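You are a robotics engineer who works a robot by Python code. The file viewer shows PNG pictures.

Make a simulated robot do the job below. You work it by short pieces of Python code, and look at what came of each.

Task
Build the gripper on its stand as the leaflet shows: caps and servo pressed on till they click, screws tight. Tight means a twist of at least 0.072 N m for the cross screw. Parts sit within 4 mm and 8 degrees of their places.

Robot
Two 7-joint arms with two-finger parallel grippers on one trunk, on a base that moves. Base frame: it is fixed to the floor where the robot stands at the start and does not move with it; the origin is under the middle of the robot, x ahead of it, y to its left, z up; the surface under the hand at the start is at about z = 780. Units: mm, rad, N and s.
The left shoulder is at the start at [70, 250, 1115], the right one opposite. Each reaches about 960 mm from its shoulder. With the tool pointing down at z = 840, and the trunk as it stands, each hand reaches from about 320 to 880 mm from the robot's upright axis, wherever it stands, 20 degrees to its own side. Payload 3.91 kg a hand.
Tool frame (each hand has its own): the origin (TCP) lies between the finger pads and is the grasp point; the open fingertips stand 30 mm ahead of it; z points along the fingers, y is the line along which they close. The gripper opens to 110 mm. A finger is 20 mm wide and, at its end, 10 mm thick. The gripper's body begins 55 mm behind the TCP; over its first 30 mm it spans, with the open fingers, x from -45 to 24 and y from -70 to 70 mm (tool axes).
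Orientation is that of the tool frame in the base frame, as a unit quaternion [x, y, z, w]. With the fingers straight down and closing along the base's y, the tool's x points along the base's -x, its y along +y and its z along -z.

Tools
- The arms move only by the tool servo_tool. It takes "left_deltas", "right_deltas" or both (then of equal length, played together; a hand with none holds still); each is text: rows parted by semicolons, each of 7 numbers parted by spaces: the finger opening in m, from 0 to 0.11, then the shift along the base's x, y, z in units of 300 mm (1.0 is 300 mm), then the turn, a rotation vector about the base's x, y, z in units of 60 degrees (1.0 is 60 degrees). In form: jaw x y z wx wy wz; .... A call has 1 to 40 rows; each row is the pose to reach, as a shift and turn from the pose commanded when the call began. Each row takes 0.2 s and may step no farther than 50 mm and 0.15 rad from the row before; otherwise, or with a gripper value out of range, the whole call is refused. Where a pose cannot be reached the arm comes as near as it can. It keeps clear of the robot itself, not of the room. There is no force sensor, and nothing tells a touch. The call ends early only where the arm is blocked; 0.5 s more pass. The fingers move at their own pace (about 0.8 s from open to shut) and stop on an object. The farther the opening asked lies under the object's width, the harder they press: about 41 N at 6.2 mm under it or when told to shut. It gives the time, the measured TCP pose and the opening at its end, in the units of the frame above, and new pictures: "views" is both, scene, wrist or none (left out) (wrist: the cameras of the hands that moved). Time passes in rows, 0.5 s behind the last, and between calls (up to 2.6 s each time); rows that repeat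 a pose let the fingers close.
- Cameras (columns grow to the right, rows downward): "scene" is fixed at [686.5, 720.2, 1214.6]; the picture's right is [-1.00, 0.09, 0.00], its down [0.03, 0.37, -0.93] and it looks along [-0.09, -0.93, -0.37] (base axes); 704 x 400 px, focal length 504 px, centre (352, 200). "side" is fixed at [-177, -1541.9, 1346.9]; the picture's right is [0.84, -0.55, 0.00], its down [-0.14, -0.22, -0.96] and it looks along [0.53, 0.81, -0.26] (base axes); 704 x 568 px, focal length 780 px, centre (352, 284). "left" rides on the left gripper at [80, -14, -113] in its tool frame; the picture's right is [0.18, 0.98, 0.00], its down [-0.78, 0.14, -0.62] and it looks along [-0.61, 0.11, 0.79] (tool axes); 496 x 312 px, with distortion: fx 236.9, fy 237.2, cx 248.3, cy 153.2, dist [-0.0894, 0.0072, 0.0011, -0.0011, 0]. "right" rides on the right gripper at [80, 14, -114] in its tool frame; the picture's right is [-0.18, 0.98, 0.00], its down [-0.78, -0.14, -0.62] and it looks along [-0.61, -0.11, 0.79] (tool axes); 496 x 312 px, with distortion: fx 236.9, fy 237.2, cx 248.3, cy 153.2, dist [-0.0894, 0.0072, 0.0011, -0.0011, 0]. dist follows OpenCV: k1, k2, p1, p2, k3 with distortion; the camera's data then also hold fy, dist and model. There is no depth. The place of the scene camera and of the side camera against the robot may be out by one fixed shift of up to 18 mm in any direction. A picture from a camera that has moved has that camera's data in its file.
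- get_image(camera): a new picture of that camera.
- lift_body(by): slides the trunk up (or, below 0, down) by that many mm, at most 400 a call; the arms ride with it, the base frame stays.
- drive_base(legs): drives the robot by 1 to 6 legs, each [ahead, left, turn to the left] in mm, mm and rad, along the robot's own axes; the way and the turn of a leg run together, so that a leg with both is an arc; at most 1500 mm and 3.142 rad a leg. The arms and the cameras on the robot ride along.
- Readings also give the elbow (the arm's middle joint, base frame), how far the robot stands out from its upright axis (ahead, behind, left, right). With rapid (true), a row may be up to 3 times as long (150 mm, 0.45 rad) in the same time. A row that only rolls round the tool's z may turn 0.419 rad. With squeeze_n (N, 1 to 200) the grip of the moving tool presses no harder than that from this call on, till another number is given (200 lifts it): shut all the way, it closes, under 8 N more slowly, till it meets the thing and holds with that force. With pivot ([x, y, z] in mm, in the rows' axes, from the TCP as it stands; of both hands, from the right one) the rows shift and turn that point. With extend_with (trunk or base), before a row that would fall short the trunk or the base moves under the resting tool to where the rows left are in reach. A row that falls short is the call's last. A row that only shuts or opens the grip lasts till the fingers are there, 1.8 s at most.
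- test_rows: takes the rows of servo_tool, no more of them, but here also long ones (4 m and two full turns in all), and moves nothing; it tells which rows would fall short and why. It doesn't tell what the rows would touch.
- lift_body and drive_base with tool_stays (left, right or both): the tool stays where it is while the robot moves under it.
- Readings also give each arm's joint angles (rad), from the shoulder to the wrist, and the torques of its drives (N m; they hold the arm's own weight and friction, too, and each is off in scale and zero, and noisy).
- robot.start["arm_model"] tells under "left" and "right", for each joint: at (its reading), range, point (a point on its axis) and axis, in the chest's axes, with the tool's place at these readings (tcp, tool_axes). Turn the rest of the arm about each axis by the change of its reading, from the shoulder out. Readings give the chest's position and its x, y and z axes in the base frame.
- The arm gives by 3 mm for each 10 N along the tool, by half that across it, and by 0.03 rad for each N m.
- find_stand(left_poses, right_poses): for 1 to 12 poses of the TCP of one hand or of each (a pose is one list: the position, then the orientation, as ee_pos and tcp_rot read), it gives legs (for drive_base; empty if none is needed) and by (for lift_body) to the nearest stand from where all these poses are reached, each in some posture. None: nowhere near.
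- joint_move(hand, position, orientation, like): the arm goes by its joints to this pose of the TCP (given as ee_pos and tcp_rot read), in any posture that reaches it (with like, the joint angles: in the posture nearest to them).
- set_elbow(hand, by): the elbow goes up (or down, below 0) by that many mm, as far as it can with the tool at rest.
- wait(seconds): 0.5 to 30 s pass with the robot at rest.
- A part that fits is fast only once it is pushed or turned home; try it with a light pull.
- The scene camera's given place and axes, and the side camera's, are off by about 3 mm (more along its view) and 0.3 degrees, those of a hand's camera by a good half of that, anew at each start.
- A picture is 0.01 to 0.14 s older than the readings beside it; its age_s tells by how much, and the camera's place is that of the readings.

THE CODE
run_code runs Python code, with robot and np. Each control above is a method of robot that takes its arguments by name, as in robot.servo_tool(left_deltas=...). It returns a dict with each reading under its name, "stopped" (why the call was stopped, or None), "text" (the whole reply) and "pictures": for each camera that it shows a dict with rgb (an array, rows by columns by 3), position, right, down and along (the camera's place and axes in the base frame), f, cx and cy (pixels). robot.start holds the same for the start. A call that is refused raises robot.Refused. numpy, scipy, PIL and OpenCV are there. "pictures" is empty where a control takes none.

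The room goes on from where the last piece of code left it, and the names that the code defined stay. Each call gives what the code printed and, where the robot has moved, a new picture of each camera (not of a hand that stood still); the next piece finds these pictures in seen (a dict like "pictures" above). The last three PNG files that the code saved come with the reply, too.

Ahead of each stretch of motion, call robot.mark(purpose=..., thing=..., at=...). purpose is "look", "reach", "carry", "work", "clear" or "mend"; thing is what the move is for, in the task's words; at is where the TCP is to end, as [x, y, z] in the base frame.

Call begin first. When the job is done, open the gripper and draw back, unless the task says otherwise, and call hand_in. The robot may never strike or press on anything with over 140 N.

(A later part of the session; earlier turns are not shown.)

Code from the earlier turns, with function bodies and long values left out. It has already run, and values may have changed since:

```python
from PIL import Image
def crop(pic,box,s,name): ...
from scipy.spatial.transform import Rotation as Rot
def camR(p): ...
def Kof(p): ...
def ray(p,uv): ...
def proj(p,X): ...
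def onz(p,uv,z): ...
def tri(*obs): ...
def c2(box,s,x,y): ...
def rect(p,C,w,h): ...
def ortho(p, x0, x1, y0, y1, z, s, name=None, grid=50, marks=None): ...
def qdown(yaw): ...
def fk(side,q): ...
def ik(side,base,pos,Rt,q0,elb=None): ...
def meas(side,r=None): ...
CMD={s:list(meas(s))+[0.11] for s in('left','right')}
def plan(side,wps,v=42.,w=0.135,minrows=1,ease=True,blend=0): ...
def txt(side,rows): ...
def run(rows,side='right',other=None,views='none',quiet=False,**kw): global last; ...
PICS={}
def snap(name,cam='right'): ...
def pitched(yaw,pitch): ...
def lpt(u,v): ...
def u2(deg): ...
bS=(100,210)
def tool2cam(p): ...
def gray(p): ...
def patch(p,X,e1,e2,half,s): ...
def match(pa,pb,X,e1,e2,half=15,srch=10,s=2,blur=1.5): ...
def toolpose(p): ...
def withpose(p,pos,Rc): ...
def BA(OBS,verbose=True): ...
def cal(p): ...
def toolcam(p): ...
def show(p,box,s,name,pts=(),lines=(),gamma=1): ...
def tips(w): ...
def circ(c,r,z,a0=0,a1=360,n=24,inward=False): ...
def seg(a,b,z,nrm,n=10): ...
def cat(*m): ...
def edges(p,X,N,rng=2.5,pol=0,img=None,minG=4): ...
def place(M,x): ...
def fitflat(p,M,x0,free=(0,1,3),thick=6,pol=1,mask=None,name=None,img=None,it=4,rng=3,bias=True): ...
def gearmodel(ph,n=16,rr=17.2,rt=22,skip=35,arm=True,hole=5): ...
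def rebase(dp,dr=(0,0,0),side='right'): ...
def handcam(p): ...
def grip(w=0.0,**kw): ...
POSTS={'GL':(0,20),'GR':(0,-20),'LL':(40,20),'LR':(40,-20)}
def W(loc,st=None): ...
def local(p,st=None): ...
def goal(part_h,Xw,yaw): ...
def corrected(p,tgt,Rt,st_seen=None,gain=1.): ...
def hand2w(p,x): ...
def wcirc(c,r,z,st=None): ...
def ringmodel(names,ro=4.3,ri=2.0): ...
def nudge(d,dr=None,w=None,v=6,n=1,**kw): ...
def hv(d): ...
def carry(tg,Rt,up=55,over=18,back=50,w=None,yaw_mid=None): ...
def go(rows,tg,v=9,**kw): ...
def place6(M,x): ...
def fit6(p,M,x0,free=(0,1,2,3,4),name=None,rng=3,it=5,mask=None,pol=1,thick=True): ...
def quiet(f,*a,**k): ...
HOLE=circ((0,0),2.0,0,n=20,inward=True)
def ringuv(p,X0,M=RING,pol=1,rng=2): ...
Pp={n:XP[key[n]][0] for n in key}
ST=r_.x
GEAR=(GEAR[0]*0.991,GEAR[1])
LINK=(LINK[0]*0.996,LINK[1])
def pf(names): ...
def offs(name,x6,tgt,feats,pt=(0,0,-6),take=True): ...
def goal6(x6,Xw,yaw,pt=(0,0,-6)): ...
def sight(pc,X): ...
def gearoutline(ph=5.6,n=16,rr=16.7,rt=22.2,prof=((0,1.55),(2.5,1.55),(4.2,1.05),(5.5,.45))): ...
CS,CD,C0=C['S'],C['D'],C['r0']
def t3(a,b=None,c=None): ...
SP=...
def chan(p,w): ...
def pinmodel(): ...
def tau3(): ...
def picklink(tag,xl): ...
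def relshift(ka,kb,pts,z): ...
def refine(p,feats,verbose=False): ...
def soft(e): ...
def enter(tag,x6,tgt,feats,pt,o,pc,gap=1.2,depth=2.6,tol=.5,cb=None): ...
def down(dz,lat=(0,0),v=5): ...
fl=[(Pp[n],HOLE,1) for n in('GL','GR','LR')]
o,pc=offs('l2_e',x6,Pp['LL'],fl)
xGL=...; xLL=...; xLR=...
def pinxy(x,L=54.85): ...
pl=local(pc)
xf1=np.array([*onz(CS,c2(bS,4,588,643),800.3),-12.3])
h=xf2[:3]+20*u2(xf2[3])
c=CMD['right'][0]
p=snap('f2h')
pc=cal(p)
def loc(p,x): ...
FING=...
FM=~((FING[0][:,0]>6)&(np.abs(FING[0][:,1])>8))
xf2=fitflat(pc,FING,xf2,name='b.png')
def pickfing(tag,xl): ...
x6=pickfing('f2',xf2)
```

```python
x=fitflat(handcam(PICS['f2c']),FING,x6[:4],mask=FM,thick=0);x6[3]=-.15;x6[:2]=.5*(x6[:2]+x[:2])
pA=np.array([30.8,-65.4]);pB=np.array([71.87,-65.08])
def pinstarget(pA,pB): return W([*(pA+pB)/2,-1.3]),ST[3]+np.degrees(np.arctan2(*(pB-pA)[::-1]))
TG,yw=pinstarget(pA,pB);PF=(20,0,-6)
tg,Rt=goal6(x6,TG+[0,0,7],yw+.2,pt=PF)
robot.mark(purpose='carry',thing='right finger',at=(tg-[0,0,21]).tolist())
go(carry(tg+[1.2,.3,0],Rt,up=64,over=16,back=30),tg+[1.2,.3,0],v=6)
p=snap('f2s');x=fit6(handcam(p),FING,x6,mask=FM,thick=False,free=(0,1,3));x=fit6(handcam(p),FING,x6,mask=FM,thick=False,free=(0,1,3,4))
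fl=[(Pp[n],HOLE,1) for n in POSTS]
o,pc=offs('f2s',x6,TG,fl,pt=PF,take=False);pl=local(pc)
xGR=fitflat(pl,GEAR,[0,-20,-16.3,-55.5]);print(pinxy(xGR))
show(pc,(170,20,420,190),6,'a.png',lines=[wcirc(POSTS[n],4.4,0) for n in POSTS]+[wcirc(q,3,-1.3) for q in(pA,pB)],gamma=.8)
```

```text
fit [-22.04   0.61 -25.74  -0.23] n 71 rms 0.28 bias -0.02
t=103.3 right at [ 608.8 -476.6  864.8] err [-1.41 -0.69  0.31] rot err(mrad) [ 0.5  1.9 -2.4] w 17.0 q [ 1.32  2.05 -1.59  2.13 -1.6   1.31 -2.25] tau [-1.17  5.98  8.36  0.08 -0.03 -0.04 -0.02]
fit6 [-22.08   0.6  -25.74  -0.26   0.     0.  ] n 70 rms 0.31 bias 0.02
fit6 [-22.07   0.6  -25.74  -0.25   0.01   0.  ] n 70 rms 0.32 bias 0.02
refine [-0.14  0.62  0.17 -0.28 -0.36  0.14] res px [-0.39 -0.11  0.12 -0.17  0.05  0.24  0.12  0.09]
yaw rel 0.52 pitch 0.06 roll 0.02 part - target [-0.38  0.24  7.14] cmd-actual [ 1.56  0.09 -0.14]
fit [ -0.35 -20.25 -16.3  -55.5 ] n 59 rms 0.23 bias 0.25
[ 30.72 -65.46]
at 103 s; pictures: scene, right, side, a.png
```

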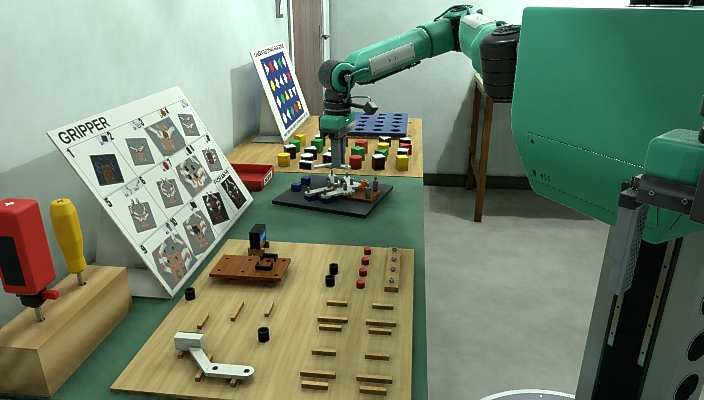

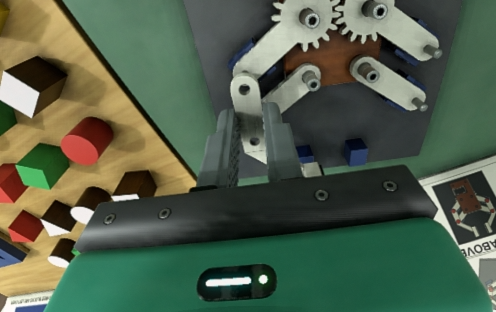

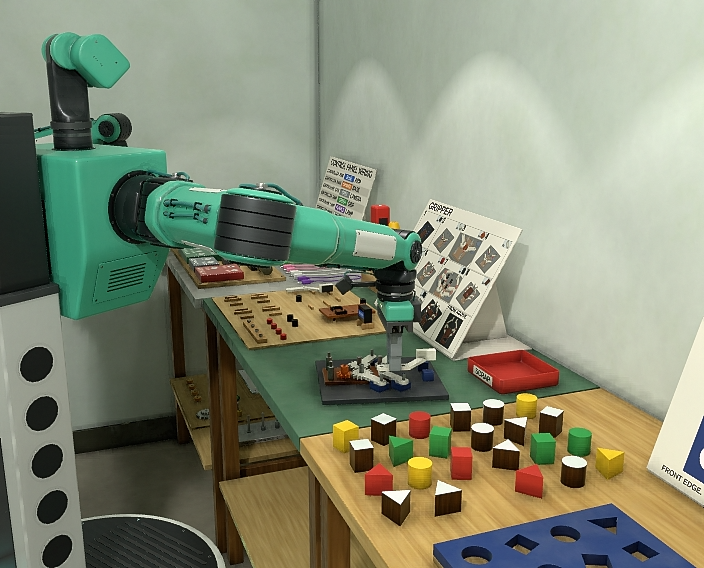

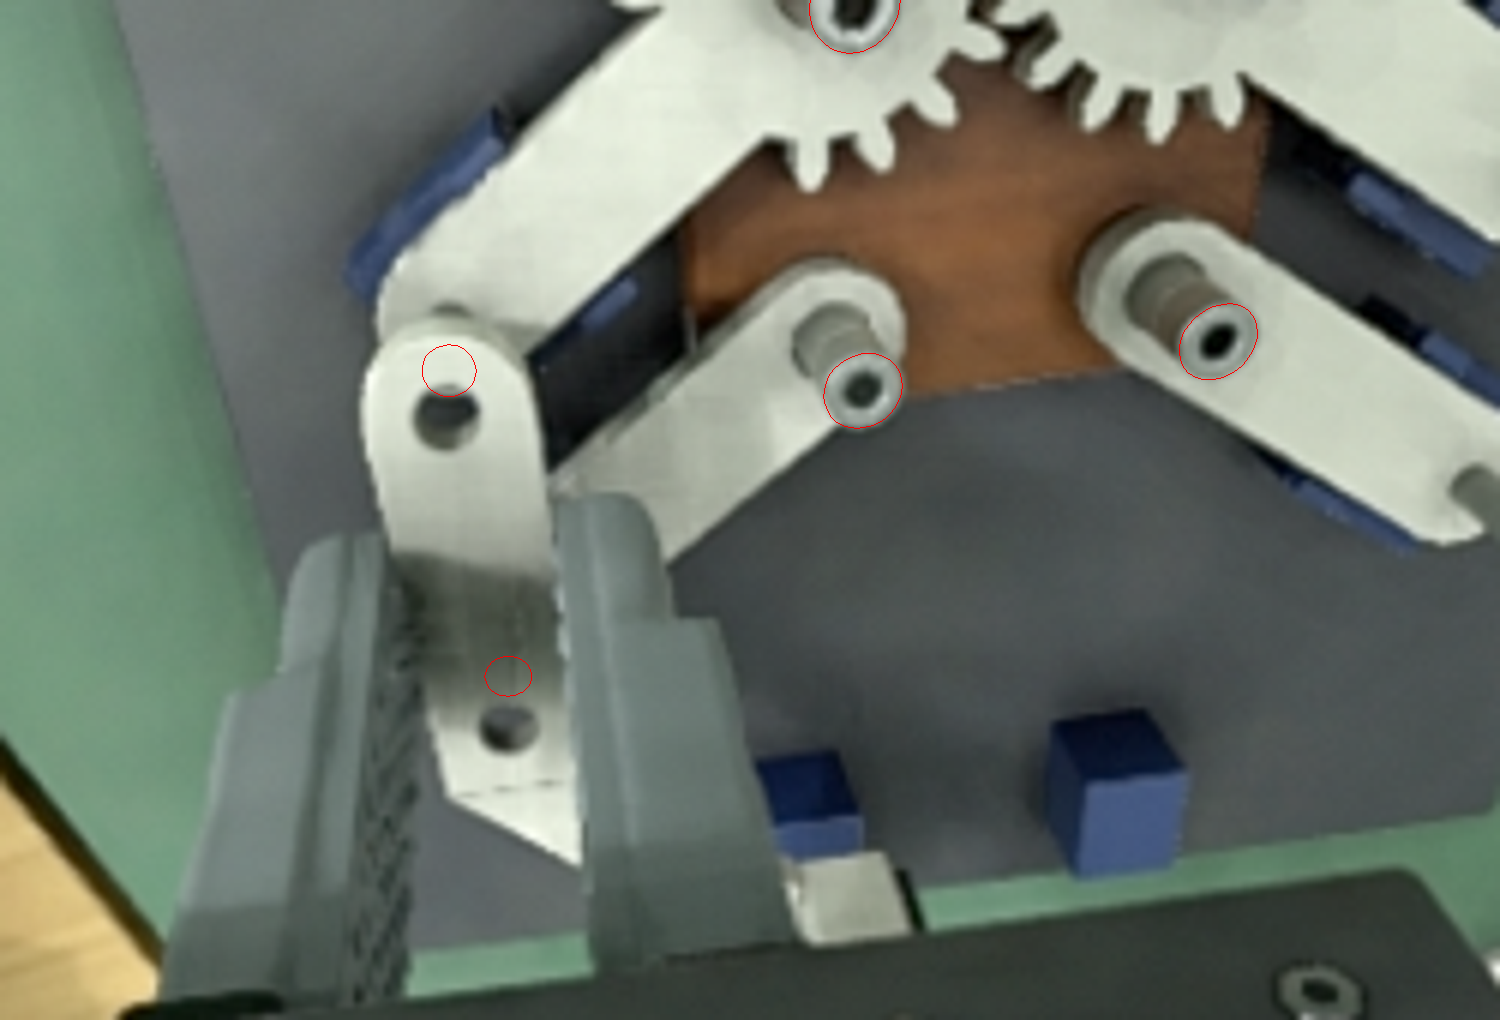

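```python
o,pc=enter('f2',x6,TG,fl,PF,o,pc,depth=3.5)
x=fit6(handcam(PICS['f2_in']),FING,x6,mask=FM,thick=True,free=(0,1,3,4))
show(pc,(210,60,300,170),9,'a.png',lines=[wcirc(q,3,-1.3) for q in(pA,pB)],gamma=.8)
```

```text
refine [-0.33  0.25  0.26 -0.06 -0.42  0.62] res px [-0.17 -0.09 -0.07 -0.06  0.09  0.26  0.18 -0.04]
yaw rel 0.49 pitch 0.14 roll 0.04 part - target [ 0.36 -0.07  1.12] cmd-actual [ 0.95  0.35 -0.05]
t=105.2 right at [ 610.1 -476.4  854.7] err [-0.14 -0.44  0.77] rot err(mrad) [ 0.5  1.9 -2.4] w 17.0 q [ 1.31  2.04 -1.61  2.13 -1.61  1.28 -2.24] tau [-1.46  5.56  8.17  0.01 -0.05 -0.06 -0.01]
refine [-1.01  0.35 -1.22 -0.62 -0.28  0.58] res px [-0.45 -0.05  0.08 -0.08  0.1   0.14  0.09 -0.02]
yaw rel 0.52 pitch 0.09 roll 0.00 part - target [ 0.29  0.02 -4.1 ] cmd-actual [0.9  0.25 0.55]
fit6 [-22.18   0.64 -25.74  -0.19   0.07   0.  ] n 36 rms 0.30 bias 0.02
at 105 s; pictures: scene, right, side, a.png
```

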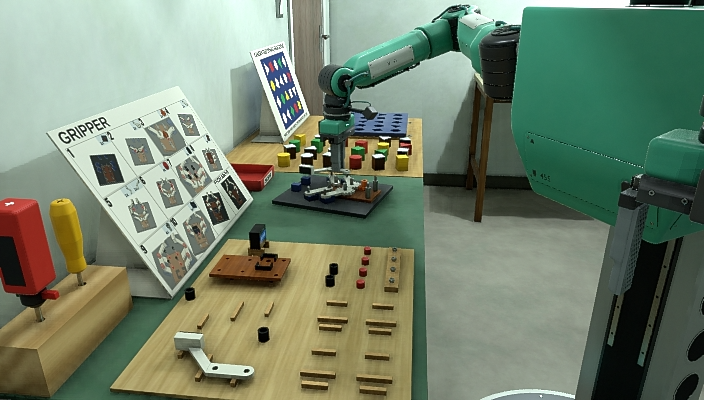

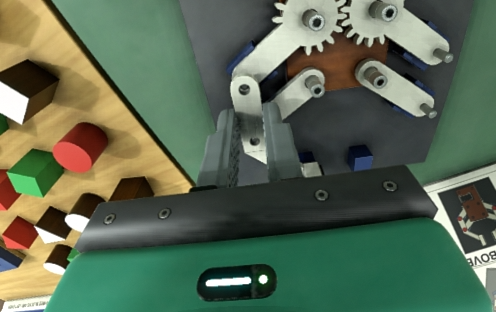

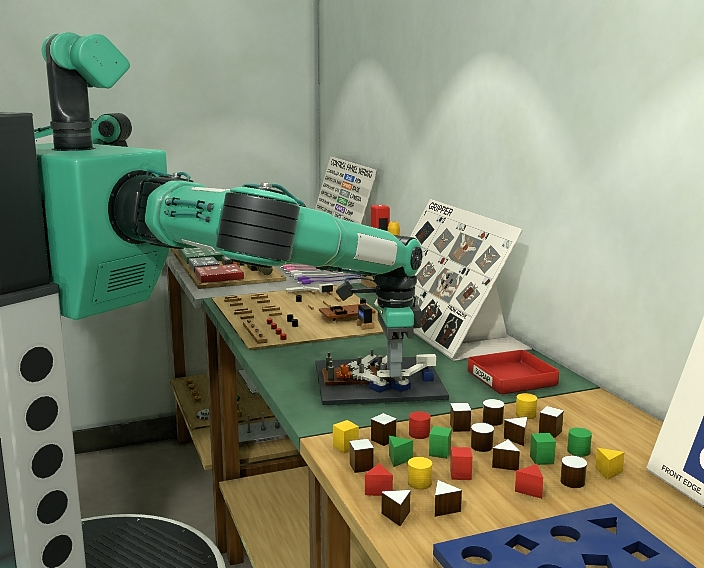

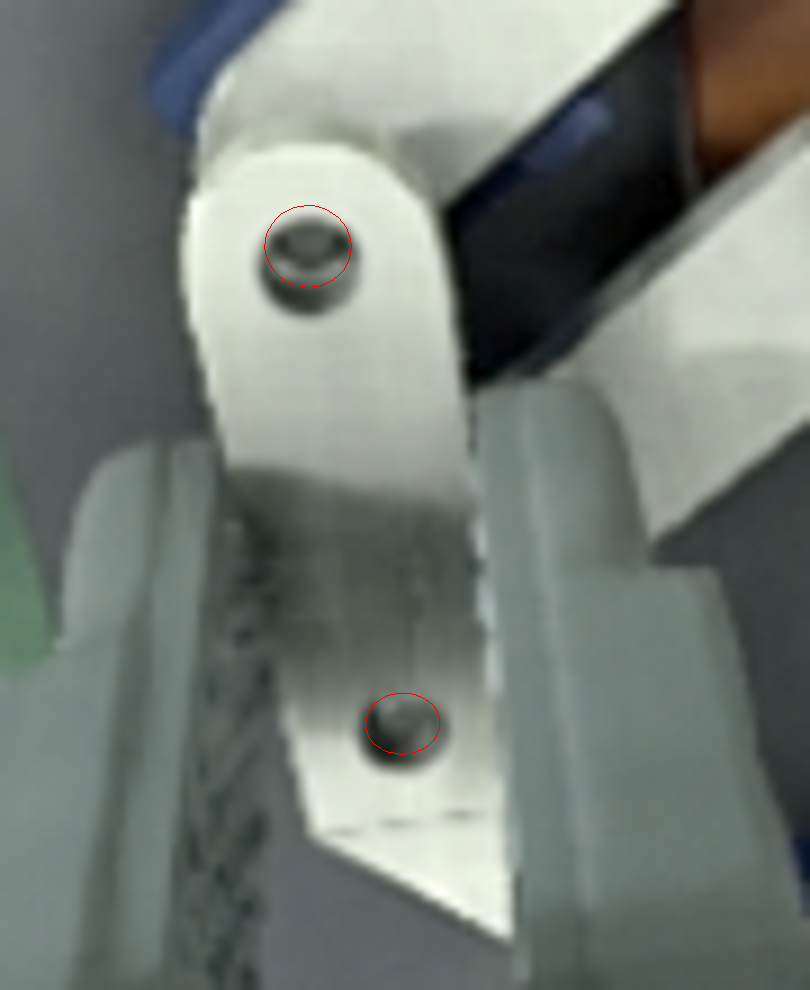

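```python
down(11,(-.1,0),v=4)
o,pc=offs('f2_e',x6,TG,fl,pt=PF)
if o[2]<-13.5:
    c=CMD['right'][0]
    robot.mark(purpose='clear',thing='right finger',at=(c+[0,0,40]).tolist())
    grip(0.026)
    run(plan('right',[(c+[0,0,42],None,0.028)],v=20),quiet=True)
    p=snap('f2_f');pc,t,R=refine(p,fl,verbose=True);pl=local(pc)
    xFR=fitflat(pl,FING,[31.3,-65.3,-10.3,.4],mask=np.arange(len(FING[0]))>=48,name='a.png')
    xLL=fitflat(pl,LINK,xLL);xGL=fitflat(pl,GEAR,xGL);print(pinxy(xLL),pinxy(xGL))
    ortho(pl,-10,160,-90,100,-10.3,6,'b.png',grid=10)
```

```text
t=106.1 right at [ 609.1 -475.6  843.7] err [-1.04  0.36  0.77] rot err(mrad) [ 0.5  1.9 -2.4] w 17.0 q [ 1.31  2.04 -1.63  2.12 -1.63  1.25 -2.24] tau [-1.28  6.32  8.21  0.2  -0.05 -0.07 -0.01]
refine [-0.3  -0.39  0.2  -0.37 -0.56  0.06] res px [-0.32 -0.07  0.06 -0.18  0.08  0.32  0.09  0.05]
yaw rel 0.53 pitch 0.09 roll 0.02 part - target [  0.08  -0.16 -14.29] cmd-actual [ 1.01  0.44 -0.26]
t=106.7 right at [ 609.  -475.5  843.9] err [-1.14  0.46  0.97] rot err(mrad) [ 0.5  1.9 -2.4] w 26.0 q [ 1.31  2.04 -1.63  2.12 -1.62  1.25 -2.24] tau [-1.38  5.74  8.25  0.2  -0.02 -0.02 -0.04]
refine [-0.11 -0.05  0.18  0.08 -0.03 -0.52] res px [ 0.02 -0.09 -0.04  0.12  0.   -0.01]
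fit [ 31.04 -65.53 -10.3    0.38] n 52 rms 0.19 bias 0.09
fit [ 40.06  20.52 -16.3   54.94] n 75 rms 0.15 bias 0.16
fit [  0.01  20.39 -16.3   55.9 ] n 47 rms 0.22 bias -0.02
[71.57 65.42] [30.76 65.81]
at 109 s; pictures: scene, right, side, a.png, b.png
```

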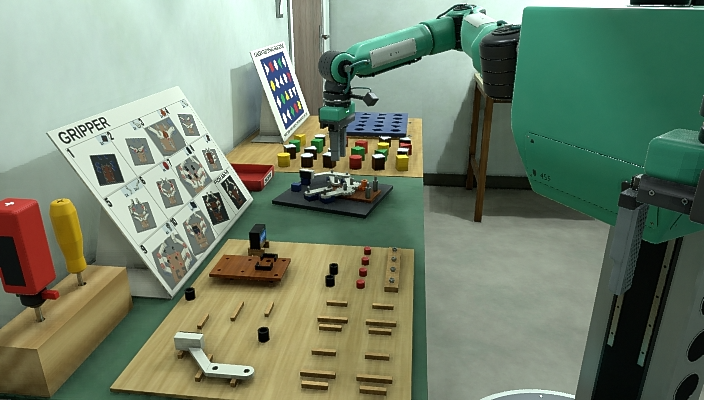

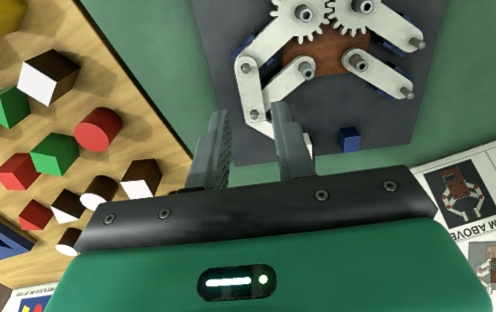

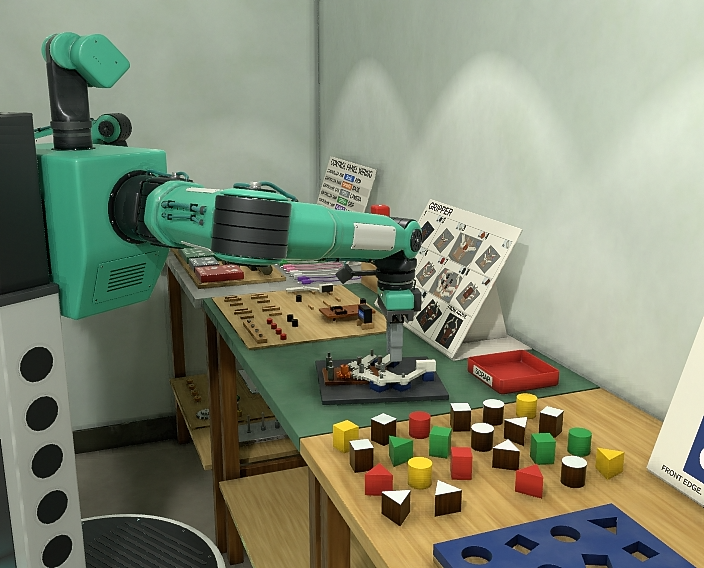

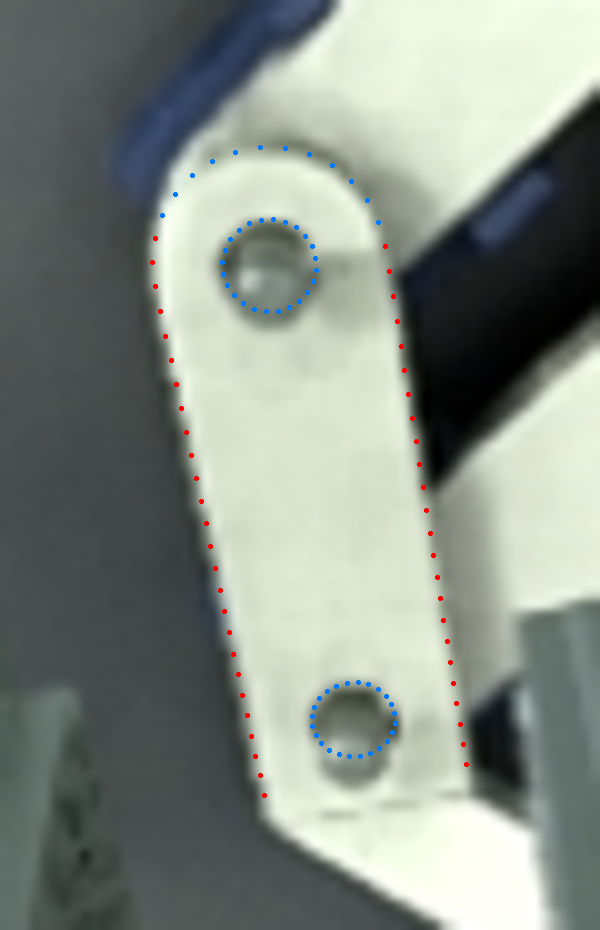

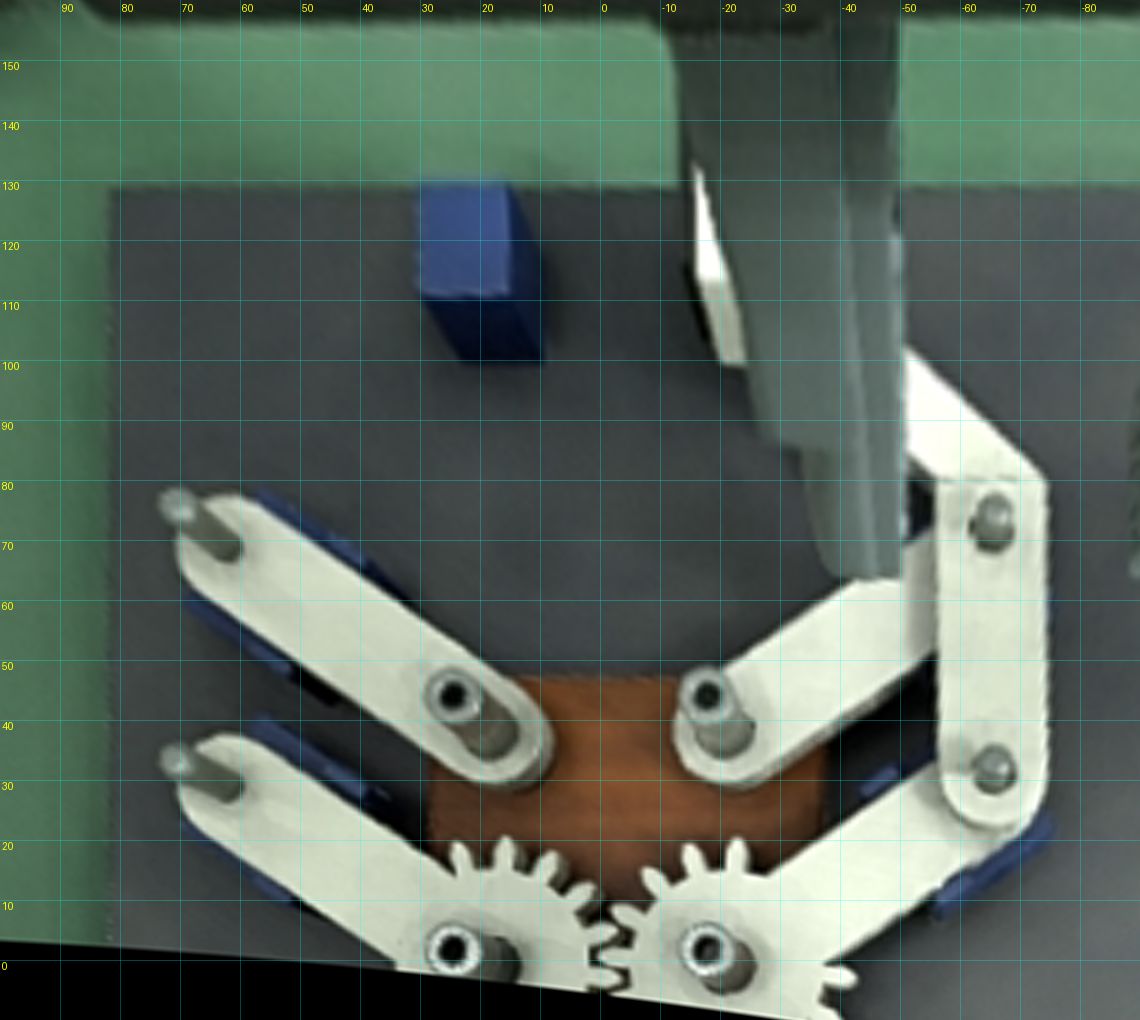

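```python
h=xf1[:3]+20*u2(xf1[3]);h[2]=866
robot.mark(purpose='reach',thing='left finger',at=[h[0],h[1],826])
c=CMD['right'][0]
run(plan('right',[(c+[5,40,8],None,.028),(h+[-15,-50,22],qdown(-13),.03),(h+[1,0,0],qdown(xf1[3]+.2),.03)],blend=.7))
p=snap('f1h');pc=cal(p)
xf1=fitflat(pc,FING,xf1,name='b.png')
x6=pickfing('f1',xf1)
# pin top height from several views
PT=circ((0,0),2.1,0,n=20)
obs=[]
for k,fe in(('l2_f',fl),('f2_f',fl),('f2s',fl),('f2_in',fl)):
    pc_,_,_=refine(PICS[k],fe);pl=local(pc_)
    uv,xx=ringuv(pl,np.array([71.57,65.25,-2.8]),circ((0,0),2.6,0,n=20),rng=2);obs.append((pl,uv));print(k,xx)
print(tri(*obs))
```

```text
t=113.5 right at [787.6 207.1 866.3] err [ 0.03 -0.13  0.3 ] rot err(mrad) [-2.2 -1.8 -1.3] w 28.9 q [ 1.42  0.26 -1.47  1.29 -1.73  1.58 -1.55] tau [28.54 -0.06  8.77  1.11  0.03 -0.04 -0.07]
fit [767.11 211.59 800.3  -12.5 ] n 77 rms 0.15 bias 0.06
t=114.9 right at [788.2 207.1 826. ] err [0.28 0.28 0.74] rot err(mrad) [ 0.9 -1.6 -2.2] w 26.5 q [ 1.37  0.25 -1.5   1.27 -1.77  1.53 -1.55] tau [29.12 -1.06  9.01  1.19  0.07 -0.05 -0.07]
fit [-20.9    0.47 -25.81   0.21] n 110 rms 0.27 bias 0.01
t=115.4 right at [787.8 207.4 826.1] err [-0.12  0.58  0.84] rot err(mrad) [-1.1 -1.4 -2.2] w 17.2 q [ 1.37  0.25 -1.5   1.27 -1.77  1.53 -1.55] tau [28.57 -0.49  8.91  1.36  0.03 -0.04 -0.04]
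z read -25.37 scale -25.81
fit [-21.     0.68 -25.5   -0.24] n 35 rms 0.21 bias 0.00
l2_f [71.76 65.45 -2.8 ]
f2_f [71.57 65.23 -2.8 ]
f2s [71.27 65.02 -2.8 ]
f2_in [71.27 65.02 -2.8 ]
(array([72.45, 66.36, -4.5 ]), [0.08, 0.08, 0.12, 0.1])
at 115 s; pictures: scene, right, side, b.png, a.png
```

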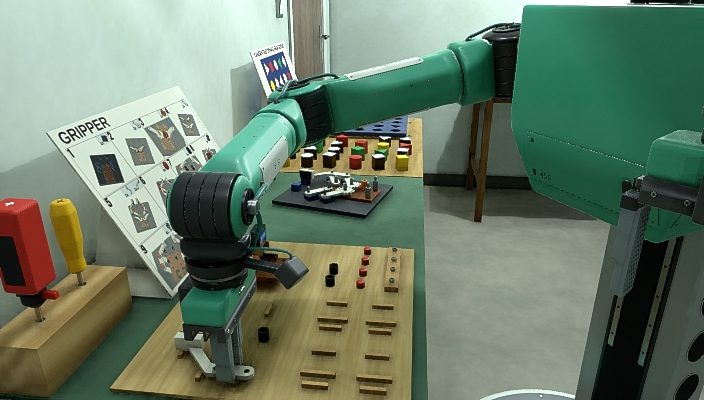

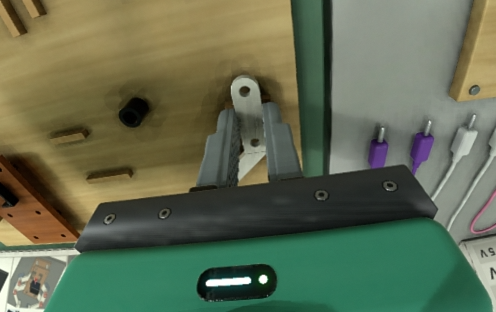

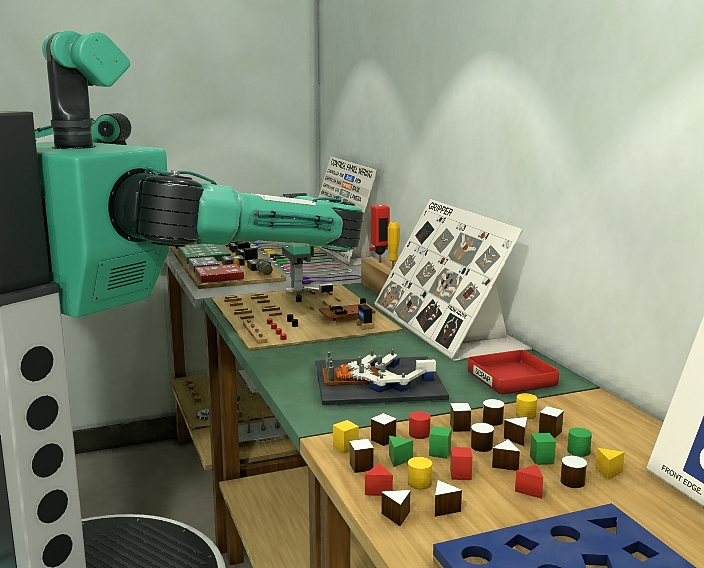

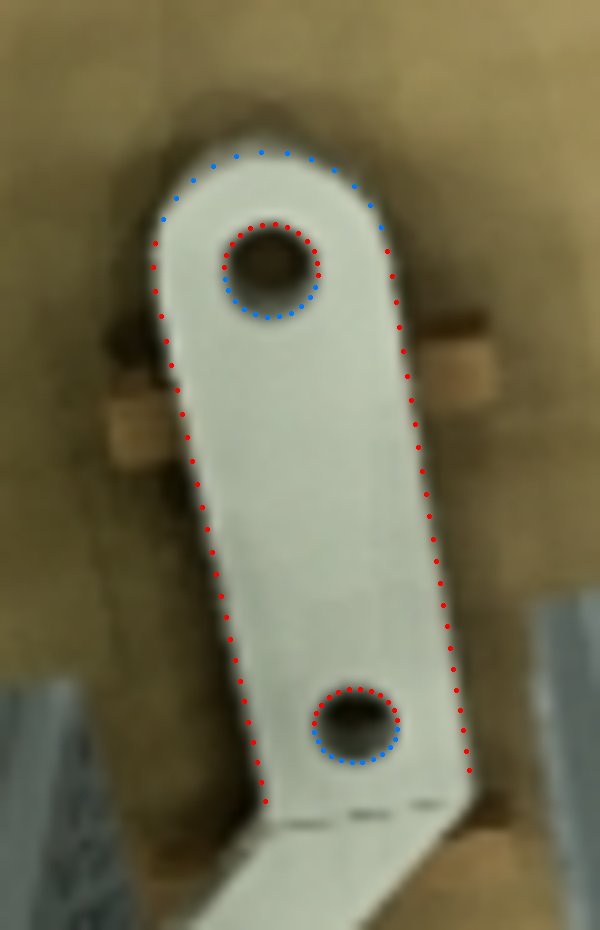

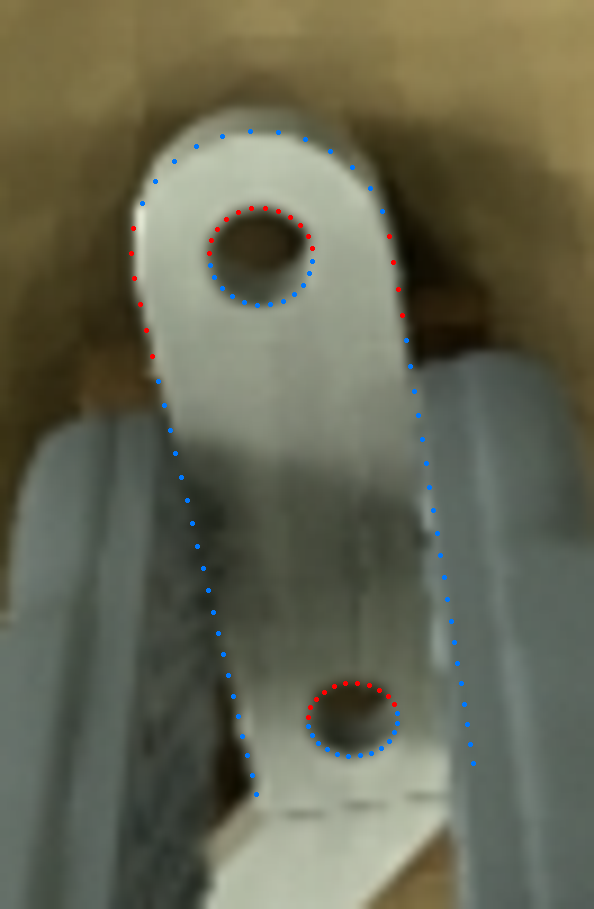

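```python
def pinstarget(pA,pB): return W([*(pA+pB)/2,-2.8]),ST[3]+np.degrees(np.arctan2(*(pB-pA)[::-1]))
pA=np.array([30.78,65.6]);pB=np.array([71.57,65.25])
TG,yw=pinstarget(pA,pB)
tg,Rt=goal6(x6,TG+[0,0,7],yw+.15,pt=PF)
robot.mark(purpose='carry',thing='left finger',at=(tg-[0,0,20]).tolist())
go(carry(tg+[1.2,.3,0],Rt,up=64,over=16,back=30),tg+[1.2,.3,0],v=6)
p=snap('f1s');x=fit6(handcam(p),FING,x6,mask=FM,free=(0,1,3,4))
o,pc=offs('f1s',x6,TG,fl,pt=PF,take=False);pl=local(pc)
xGL=fitflat(pl,GEAR,xGL);print(pinxy(xGL))
assert abs(x[4])<1.5
o,pc=enter('f1',x6,TG,fl,PF,o,pc,depth=3.5)
x=fit6(handcam(PICS['f1_in']),FING,x6,mask=FM,thick=True,free=(0,1,3,4))
show(pc,(90,10,310,180),6,'a.png',lines=[wcirc(q,3,-2.8) for q in(pA,pB)],gamma=.8)
```

```text
t=120.6 right at [ 669.  -358.7  862.6] err [ 0.63  0.24 -0.15] rot err(mrad) [ 3.4 -2.9  2.7] w 17.2 q [ 1.29  1.75 -1.49  2.17 -1.64  1.38 -1.89] tau [ 4.85  5.32  8.64 -0.2   0.1   0.   -0.07]
fit6 [-20.96   0.76 -25.5   -0.29   0.41   0.  ] n 36 rms 0.17 bias 0.11
refine [-0.83 -0.73  0.4   0.07 -0.07  0.48] res px [-0.34 -0.05  0.11 -0.11  0.03  0.12  0.08  0.06]
yaw rel -0.19 pitch -0.00 roll 0.29 part - target [ 0.43 -0.37  7.07] cmd-actual [ 0.84  0.81 -0.07]
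fit [ -0.09  19.97 -16.3   56.06] n 66 rms 0.23 bias 0.16
[30.54 65.48]
refine [-0.71 -0.04  0.18  0.25  0.02  0.28] res px [-0.33 -0.    0.06 -0.09  0.16  0.09  0.02 -0.01]
yaw rel -0.20 pitch 0.02 roll 0.23 part - target [-0.71  0.69  1.44] cmd-actual [ 1.32  0.25 -0.31]
t=122.4 right at [ 667.  -358.   853.7] err [-1.16  0.84  1.76] rot err(mrad) [ 5.4 -3.4  2.7] w 17.2 q [ 1.28  1.75 -1.51  2.17 -1.66  1.35 -1.89] tau [ 4.82  6.7   8.08  0.69 -0.05 -0.05 -0.02]
refine [-0.11  0.23 -0.07  0.49  0.03  0.5 ] res px [-0.32  0.06 -0.   -0.11  0.17  0.06  0.13 -0.03]
yaw rel -0.20 pitch 0.00 roll 0.31 part - target [-0.16  0.87 -2.8 ] cmd-actual [ 1.22 -0.31 -1.01]
fit6 [-21.15   0.76 -25.5   -0.45   1.05   0.  ] n 33 rms 0.25 bias 0.14
at 122 s; pictures: scene, right, side, a.png
```

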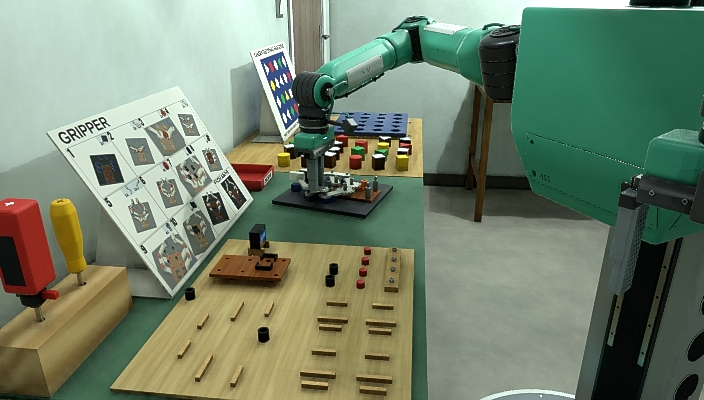

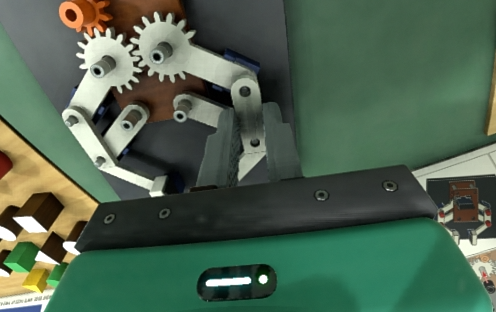

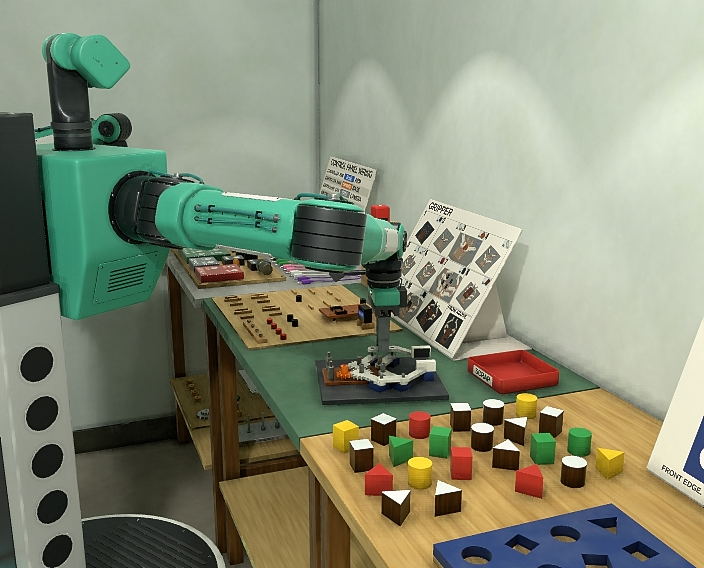

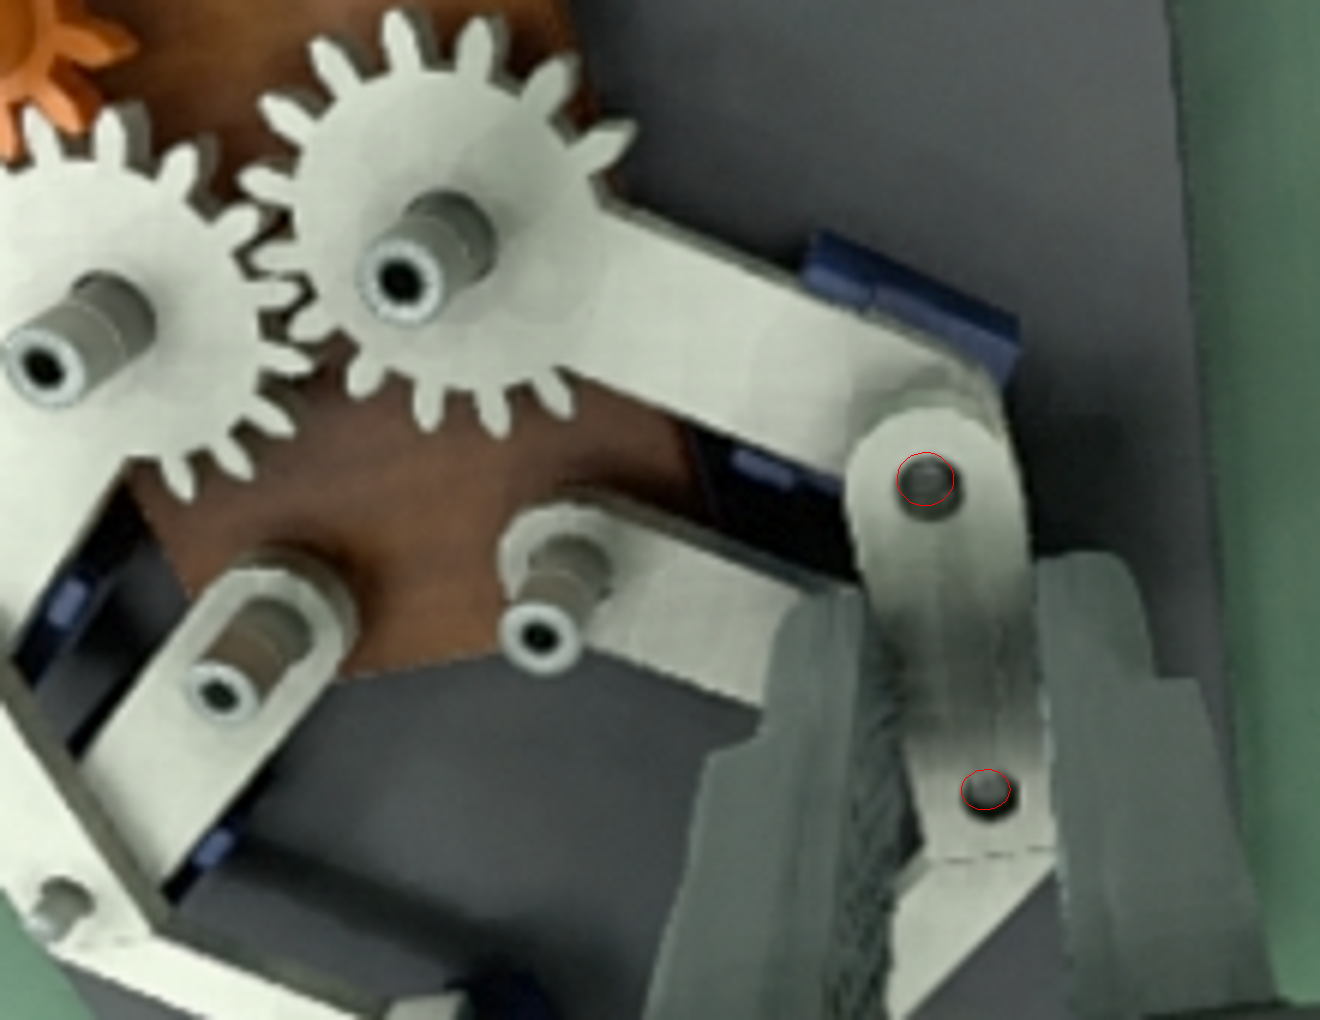

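```python
c=CMD['right'][0];R=CMD['right'][1]
run([(c+[-.1,-.5,0],R,0)]+[(c+[-.1,-.55,-z],R,0) for z in(2,4.5,7,9.3)])
o,pc=offs('f1_e',x6,TG,fl,pt=PF)
x=fit6(handcam(PICS['f1_e']),FING,x6,mask=FM&(np.arange(len(FM))>=48),thick=True,free=(0,1))
if o[2]<-11.5:
    c=CMD['right'][0]
    robot.mark(purpose='clear',thing='left finger',at=(c+[0,0,40]).tolist())
    grip(0.026)
    run(plan('right',[(c+[0,0,42],None,0.028)],v=20),quiet=True)
    p=snap('f1_f');pc,t,R=refine(p,fl,verbose=True);pl=local(pc)
    xFL=fitflat(pl,FING,[31.3,65.4,-10.3,-.3],mask=np.arange(len(FING[0]))>=48,name='a.png')
    xFR=fitflat(pl,FING,xFR,mask=np.arange(len(FING[0]))>=48,thick=0)
    ortho(pl,-30,160,-90,100,-10.3,6,'b.png',grid=10)
```

```text
t=123.7 right at [ 667.4 -359.   843.6] err [-0.66  0.39  0.96] rot err(mrad) [ 1.5 -2.4  0.8] w 17.2 q [ 1.26  1.74 -1.52  2.16 -1.67  1.32 -1.88] tau [ 4.85  6.15  8.09  0.76  0.06  0.09 -0.06]
refine [-0.82  0.01 -0.41  0.66 -0.24  0.46] res px [-0.46  0.01  0.07 -0.12  0.07  0.11  0.15 -0.03]
yaw rel -0.31 pitch -0.04 roll 0.25 part - target [ -1.47  -0.04 -12.43] cmd-actual [ 2.43  0.01 -0.68]
fit6 [-20.6    0.82 -25.5   -0.24   0.     0.  ] n 12 rms 0.16 bias 0.13
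t=124.2 right at [ 667.4 -359.   842.8] err [-0.66  0.39  0.16] rot err(mrad) [ 1.5 -2.4  2.7] w 25.9 q [ 1.26  1.74 -1.52  2.16 -1.68  1.32 -1.88] tau [ 5.73  6.95  8.56  0.69  0.09  0.1  -0.02]
refine [ 0.07  0.12 -0.27  0.45 -0.2   0.1 ] res px [-0.36  0.08  0.08 -0.15  0.14  0.1   0.06 -0.05]
fit [ 31.76  64.88 -10.3   -0.17] n 52 rms 0.19 bias 0.23
fit [ 31.41 -65.76 -10.3    0.32] n 64 rms 0.10 bias 0.00
at 126 s; pictures: scene, right, side, a.png, b.png
```

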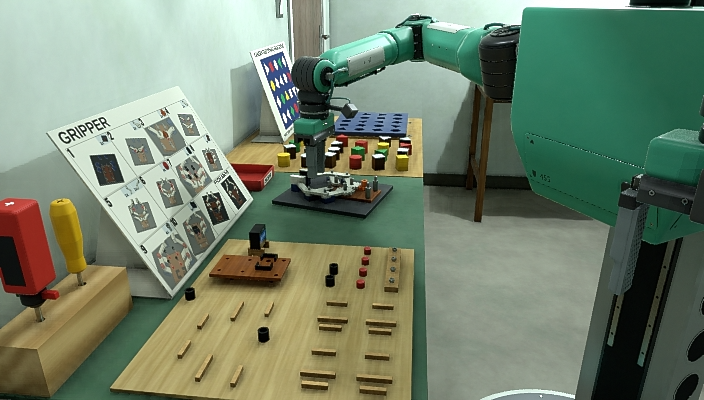

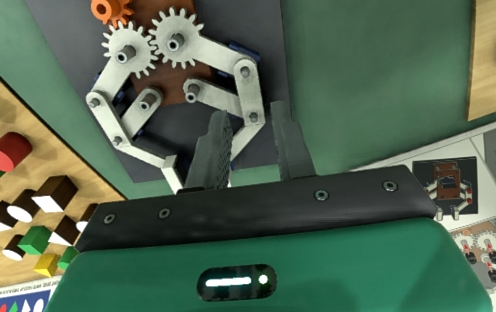

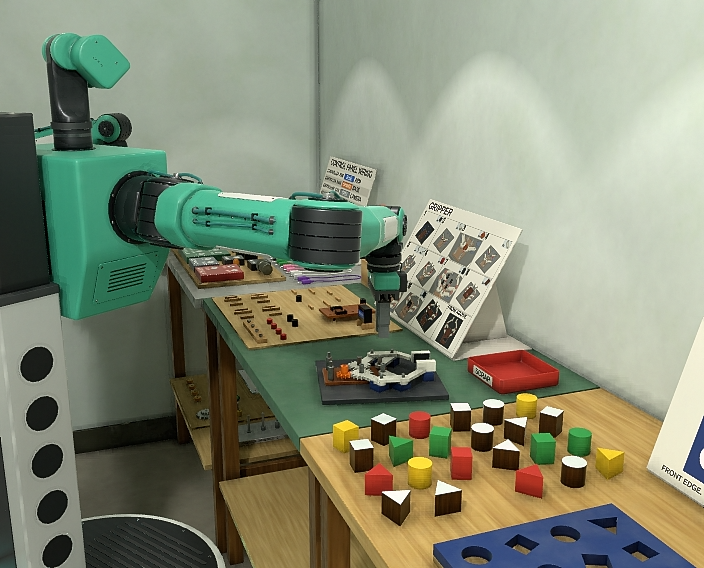

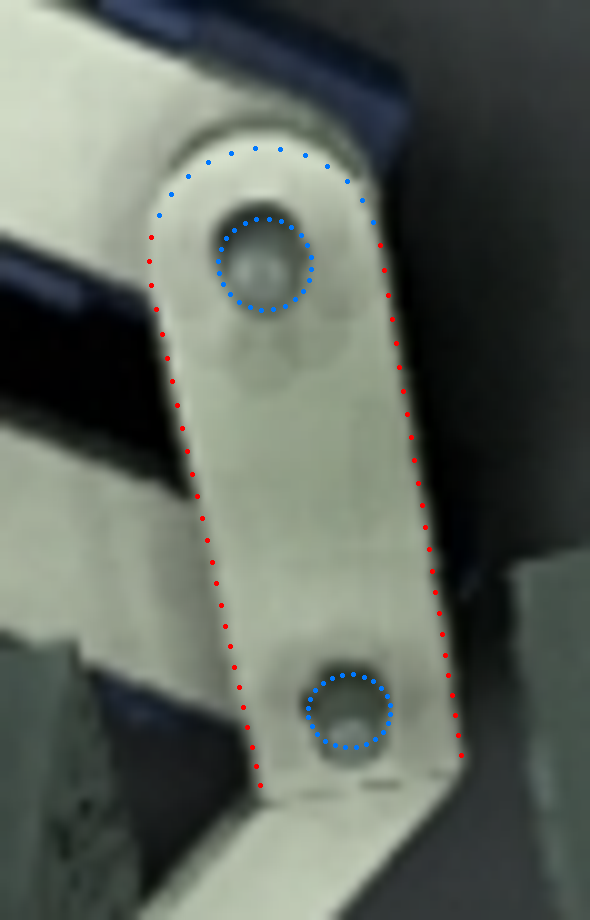

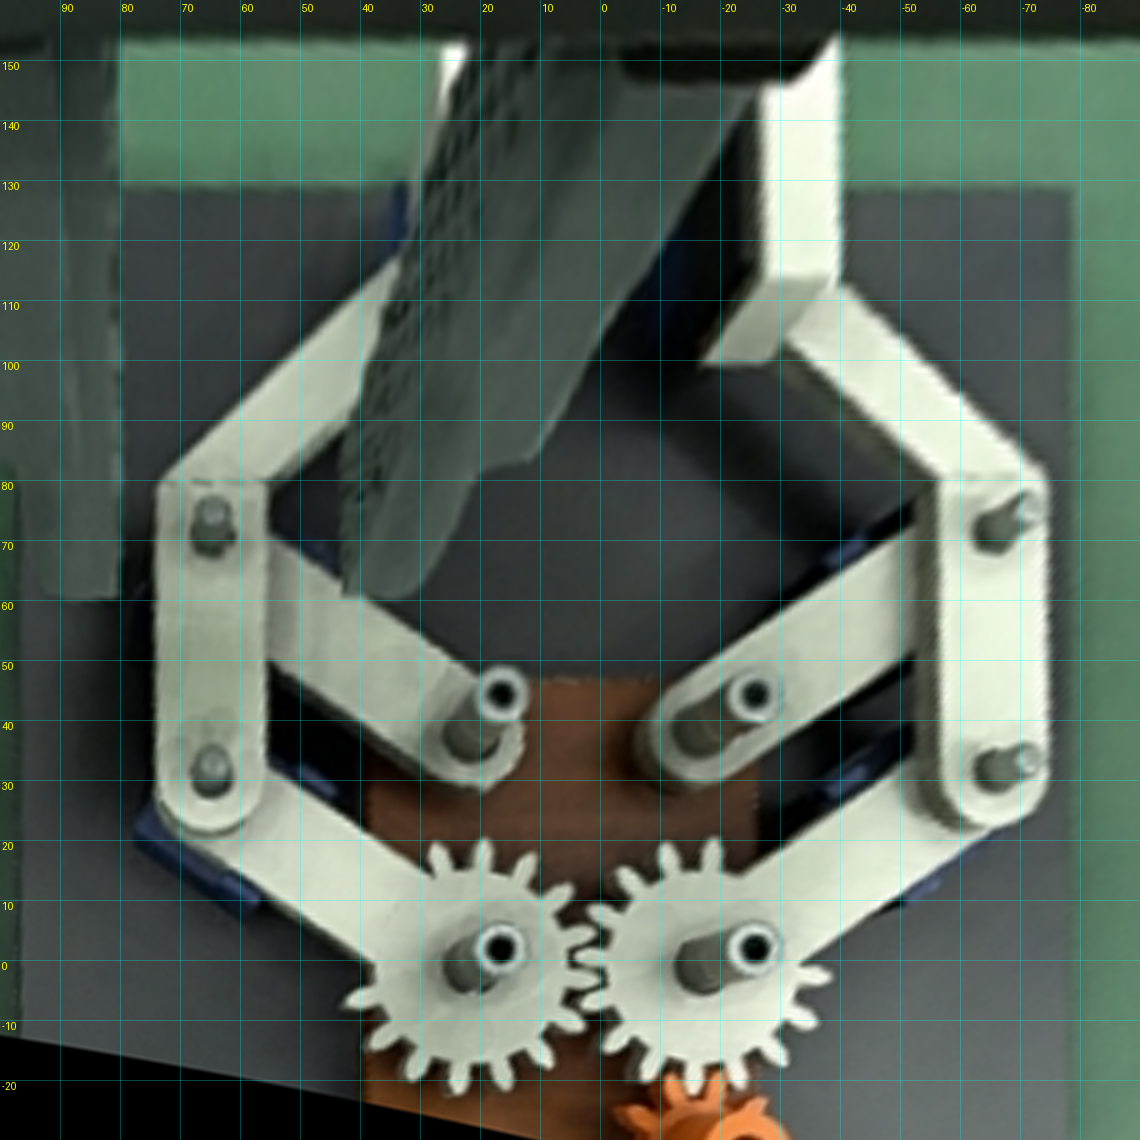

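```python
GMv=GEAR[0][:,0]<40; LMv=LINK[0][:,0]<38
def pins(pl,verbose=True):
    out={}
    for n,M,m,x0 in(('GL',GEAR,GMv,[0,20,-16.3,55.9]),('GR',GEAR,GMv,[0,-20,-16.3,-55.5]),('LL',LINK,LMv,[40,20,-16.3,55]),('LR',LINK,LMv,[40,-20,-16.3,-55])):
        try:out[n]=pinxy(quiet(fitflat,pl,M,x0,mask=m))
        except Exception as e:out[n]=None
    return out
print(pins(pl))
PN={'GL':(30.3,65.1),'LL':(71,65),'GR':(30.8,-65.4),'LR':(71.7,-65.1)}
def pinviews(pl,PN,name,z=-2.8):
    ims=[]
    for n,q in PN.items():
        uv=proj(pl,[*q,-5])[0];box=(int(uv[0]-12),int(uv[1]-12),int(uv[0]+13),int(uv[1]+13))
        show(pl,box,16,'t.png',lines=[(circ(q,2.0,z,0,360.01,30)[0],(255,0,0)),(circ(q,3,z-1.2,0,360.01,30)[0],(255,255,0)),(circ(q,3,-10.3,0,360.01,30)[0],(0,255,255))],gamma=.8)
        ims.append(np.array(Image.open('t.png')))
    import os;os.remove('t.png');Image.fromarray(np.hstack(ims)).save(name)
pinviews(pl,PN,'a.png')
pl2=local(refine(PICS['f2_f'],fl)[0]);pinviews(pl2,PN,'b.png')
pc=cal(PICS['pd'])
def red(p): return chan(p,[1,-1,0])
CAPT=circ((0,0),6.9,0,n=36)
for k in('ph','pd','pc'):
  for n in('cap2','cap3','cap4'):
    print(k,n,quiet(fitflat,red(cal(PICS[k])),CAPT,[*SP[n][0][:2],797,0],free=(0,1)))
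crop(PICS['pd'],(170,15,390,115),7,'c.png')
```

```text
{'GL': array([30.58, 64.89]), 'GR': array([ 31.03, -65.5 ]), 'LL': array([70.67, 64.78]), 'LR': array([ 70.93, -65.25])}
ph cap2 [598.66 -26.64 797.     0.  ]
ph cap3 [590.2  -64.61 797.     0.  ]
ph cap4 [ 582.05 -102.78  797.      0.  ]
pd cap2 [598.65 -26.44 797.     0.  ]
pd cap3 [590.2 -64.8 797.    0. ]
pd cap4 [ 581.75 -103.23  797.      0.  ]
pc cap2 [598.52 -27.04 797.     0.  ]
pc cap3 [590.09 -65.16 797.     0.  ]
pc cap4 [ 581.65 -103.37  797.      0.  ]
at 126 s; pictures: a.png, b.png, c.png
```

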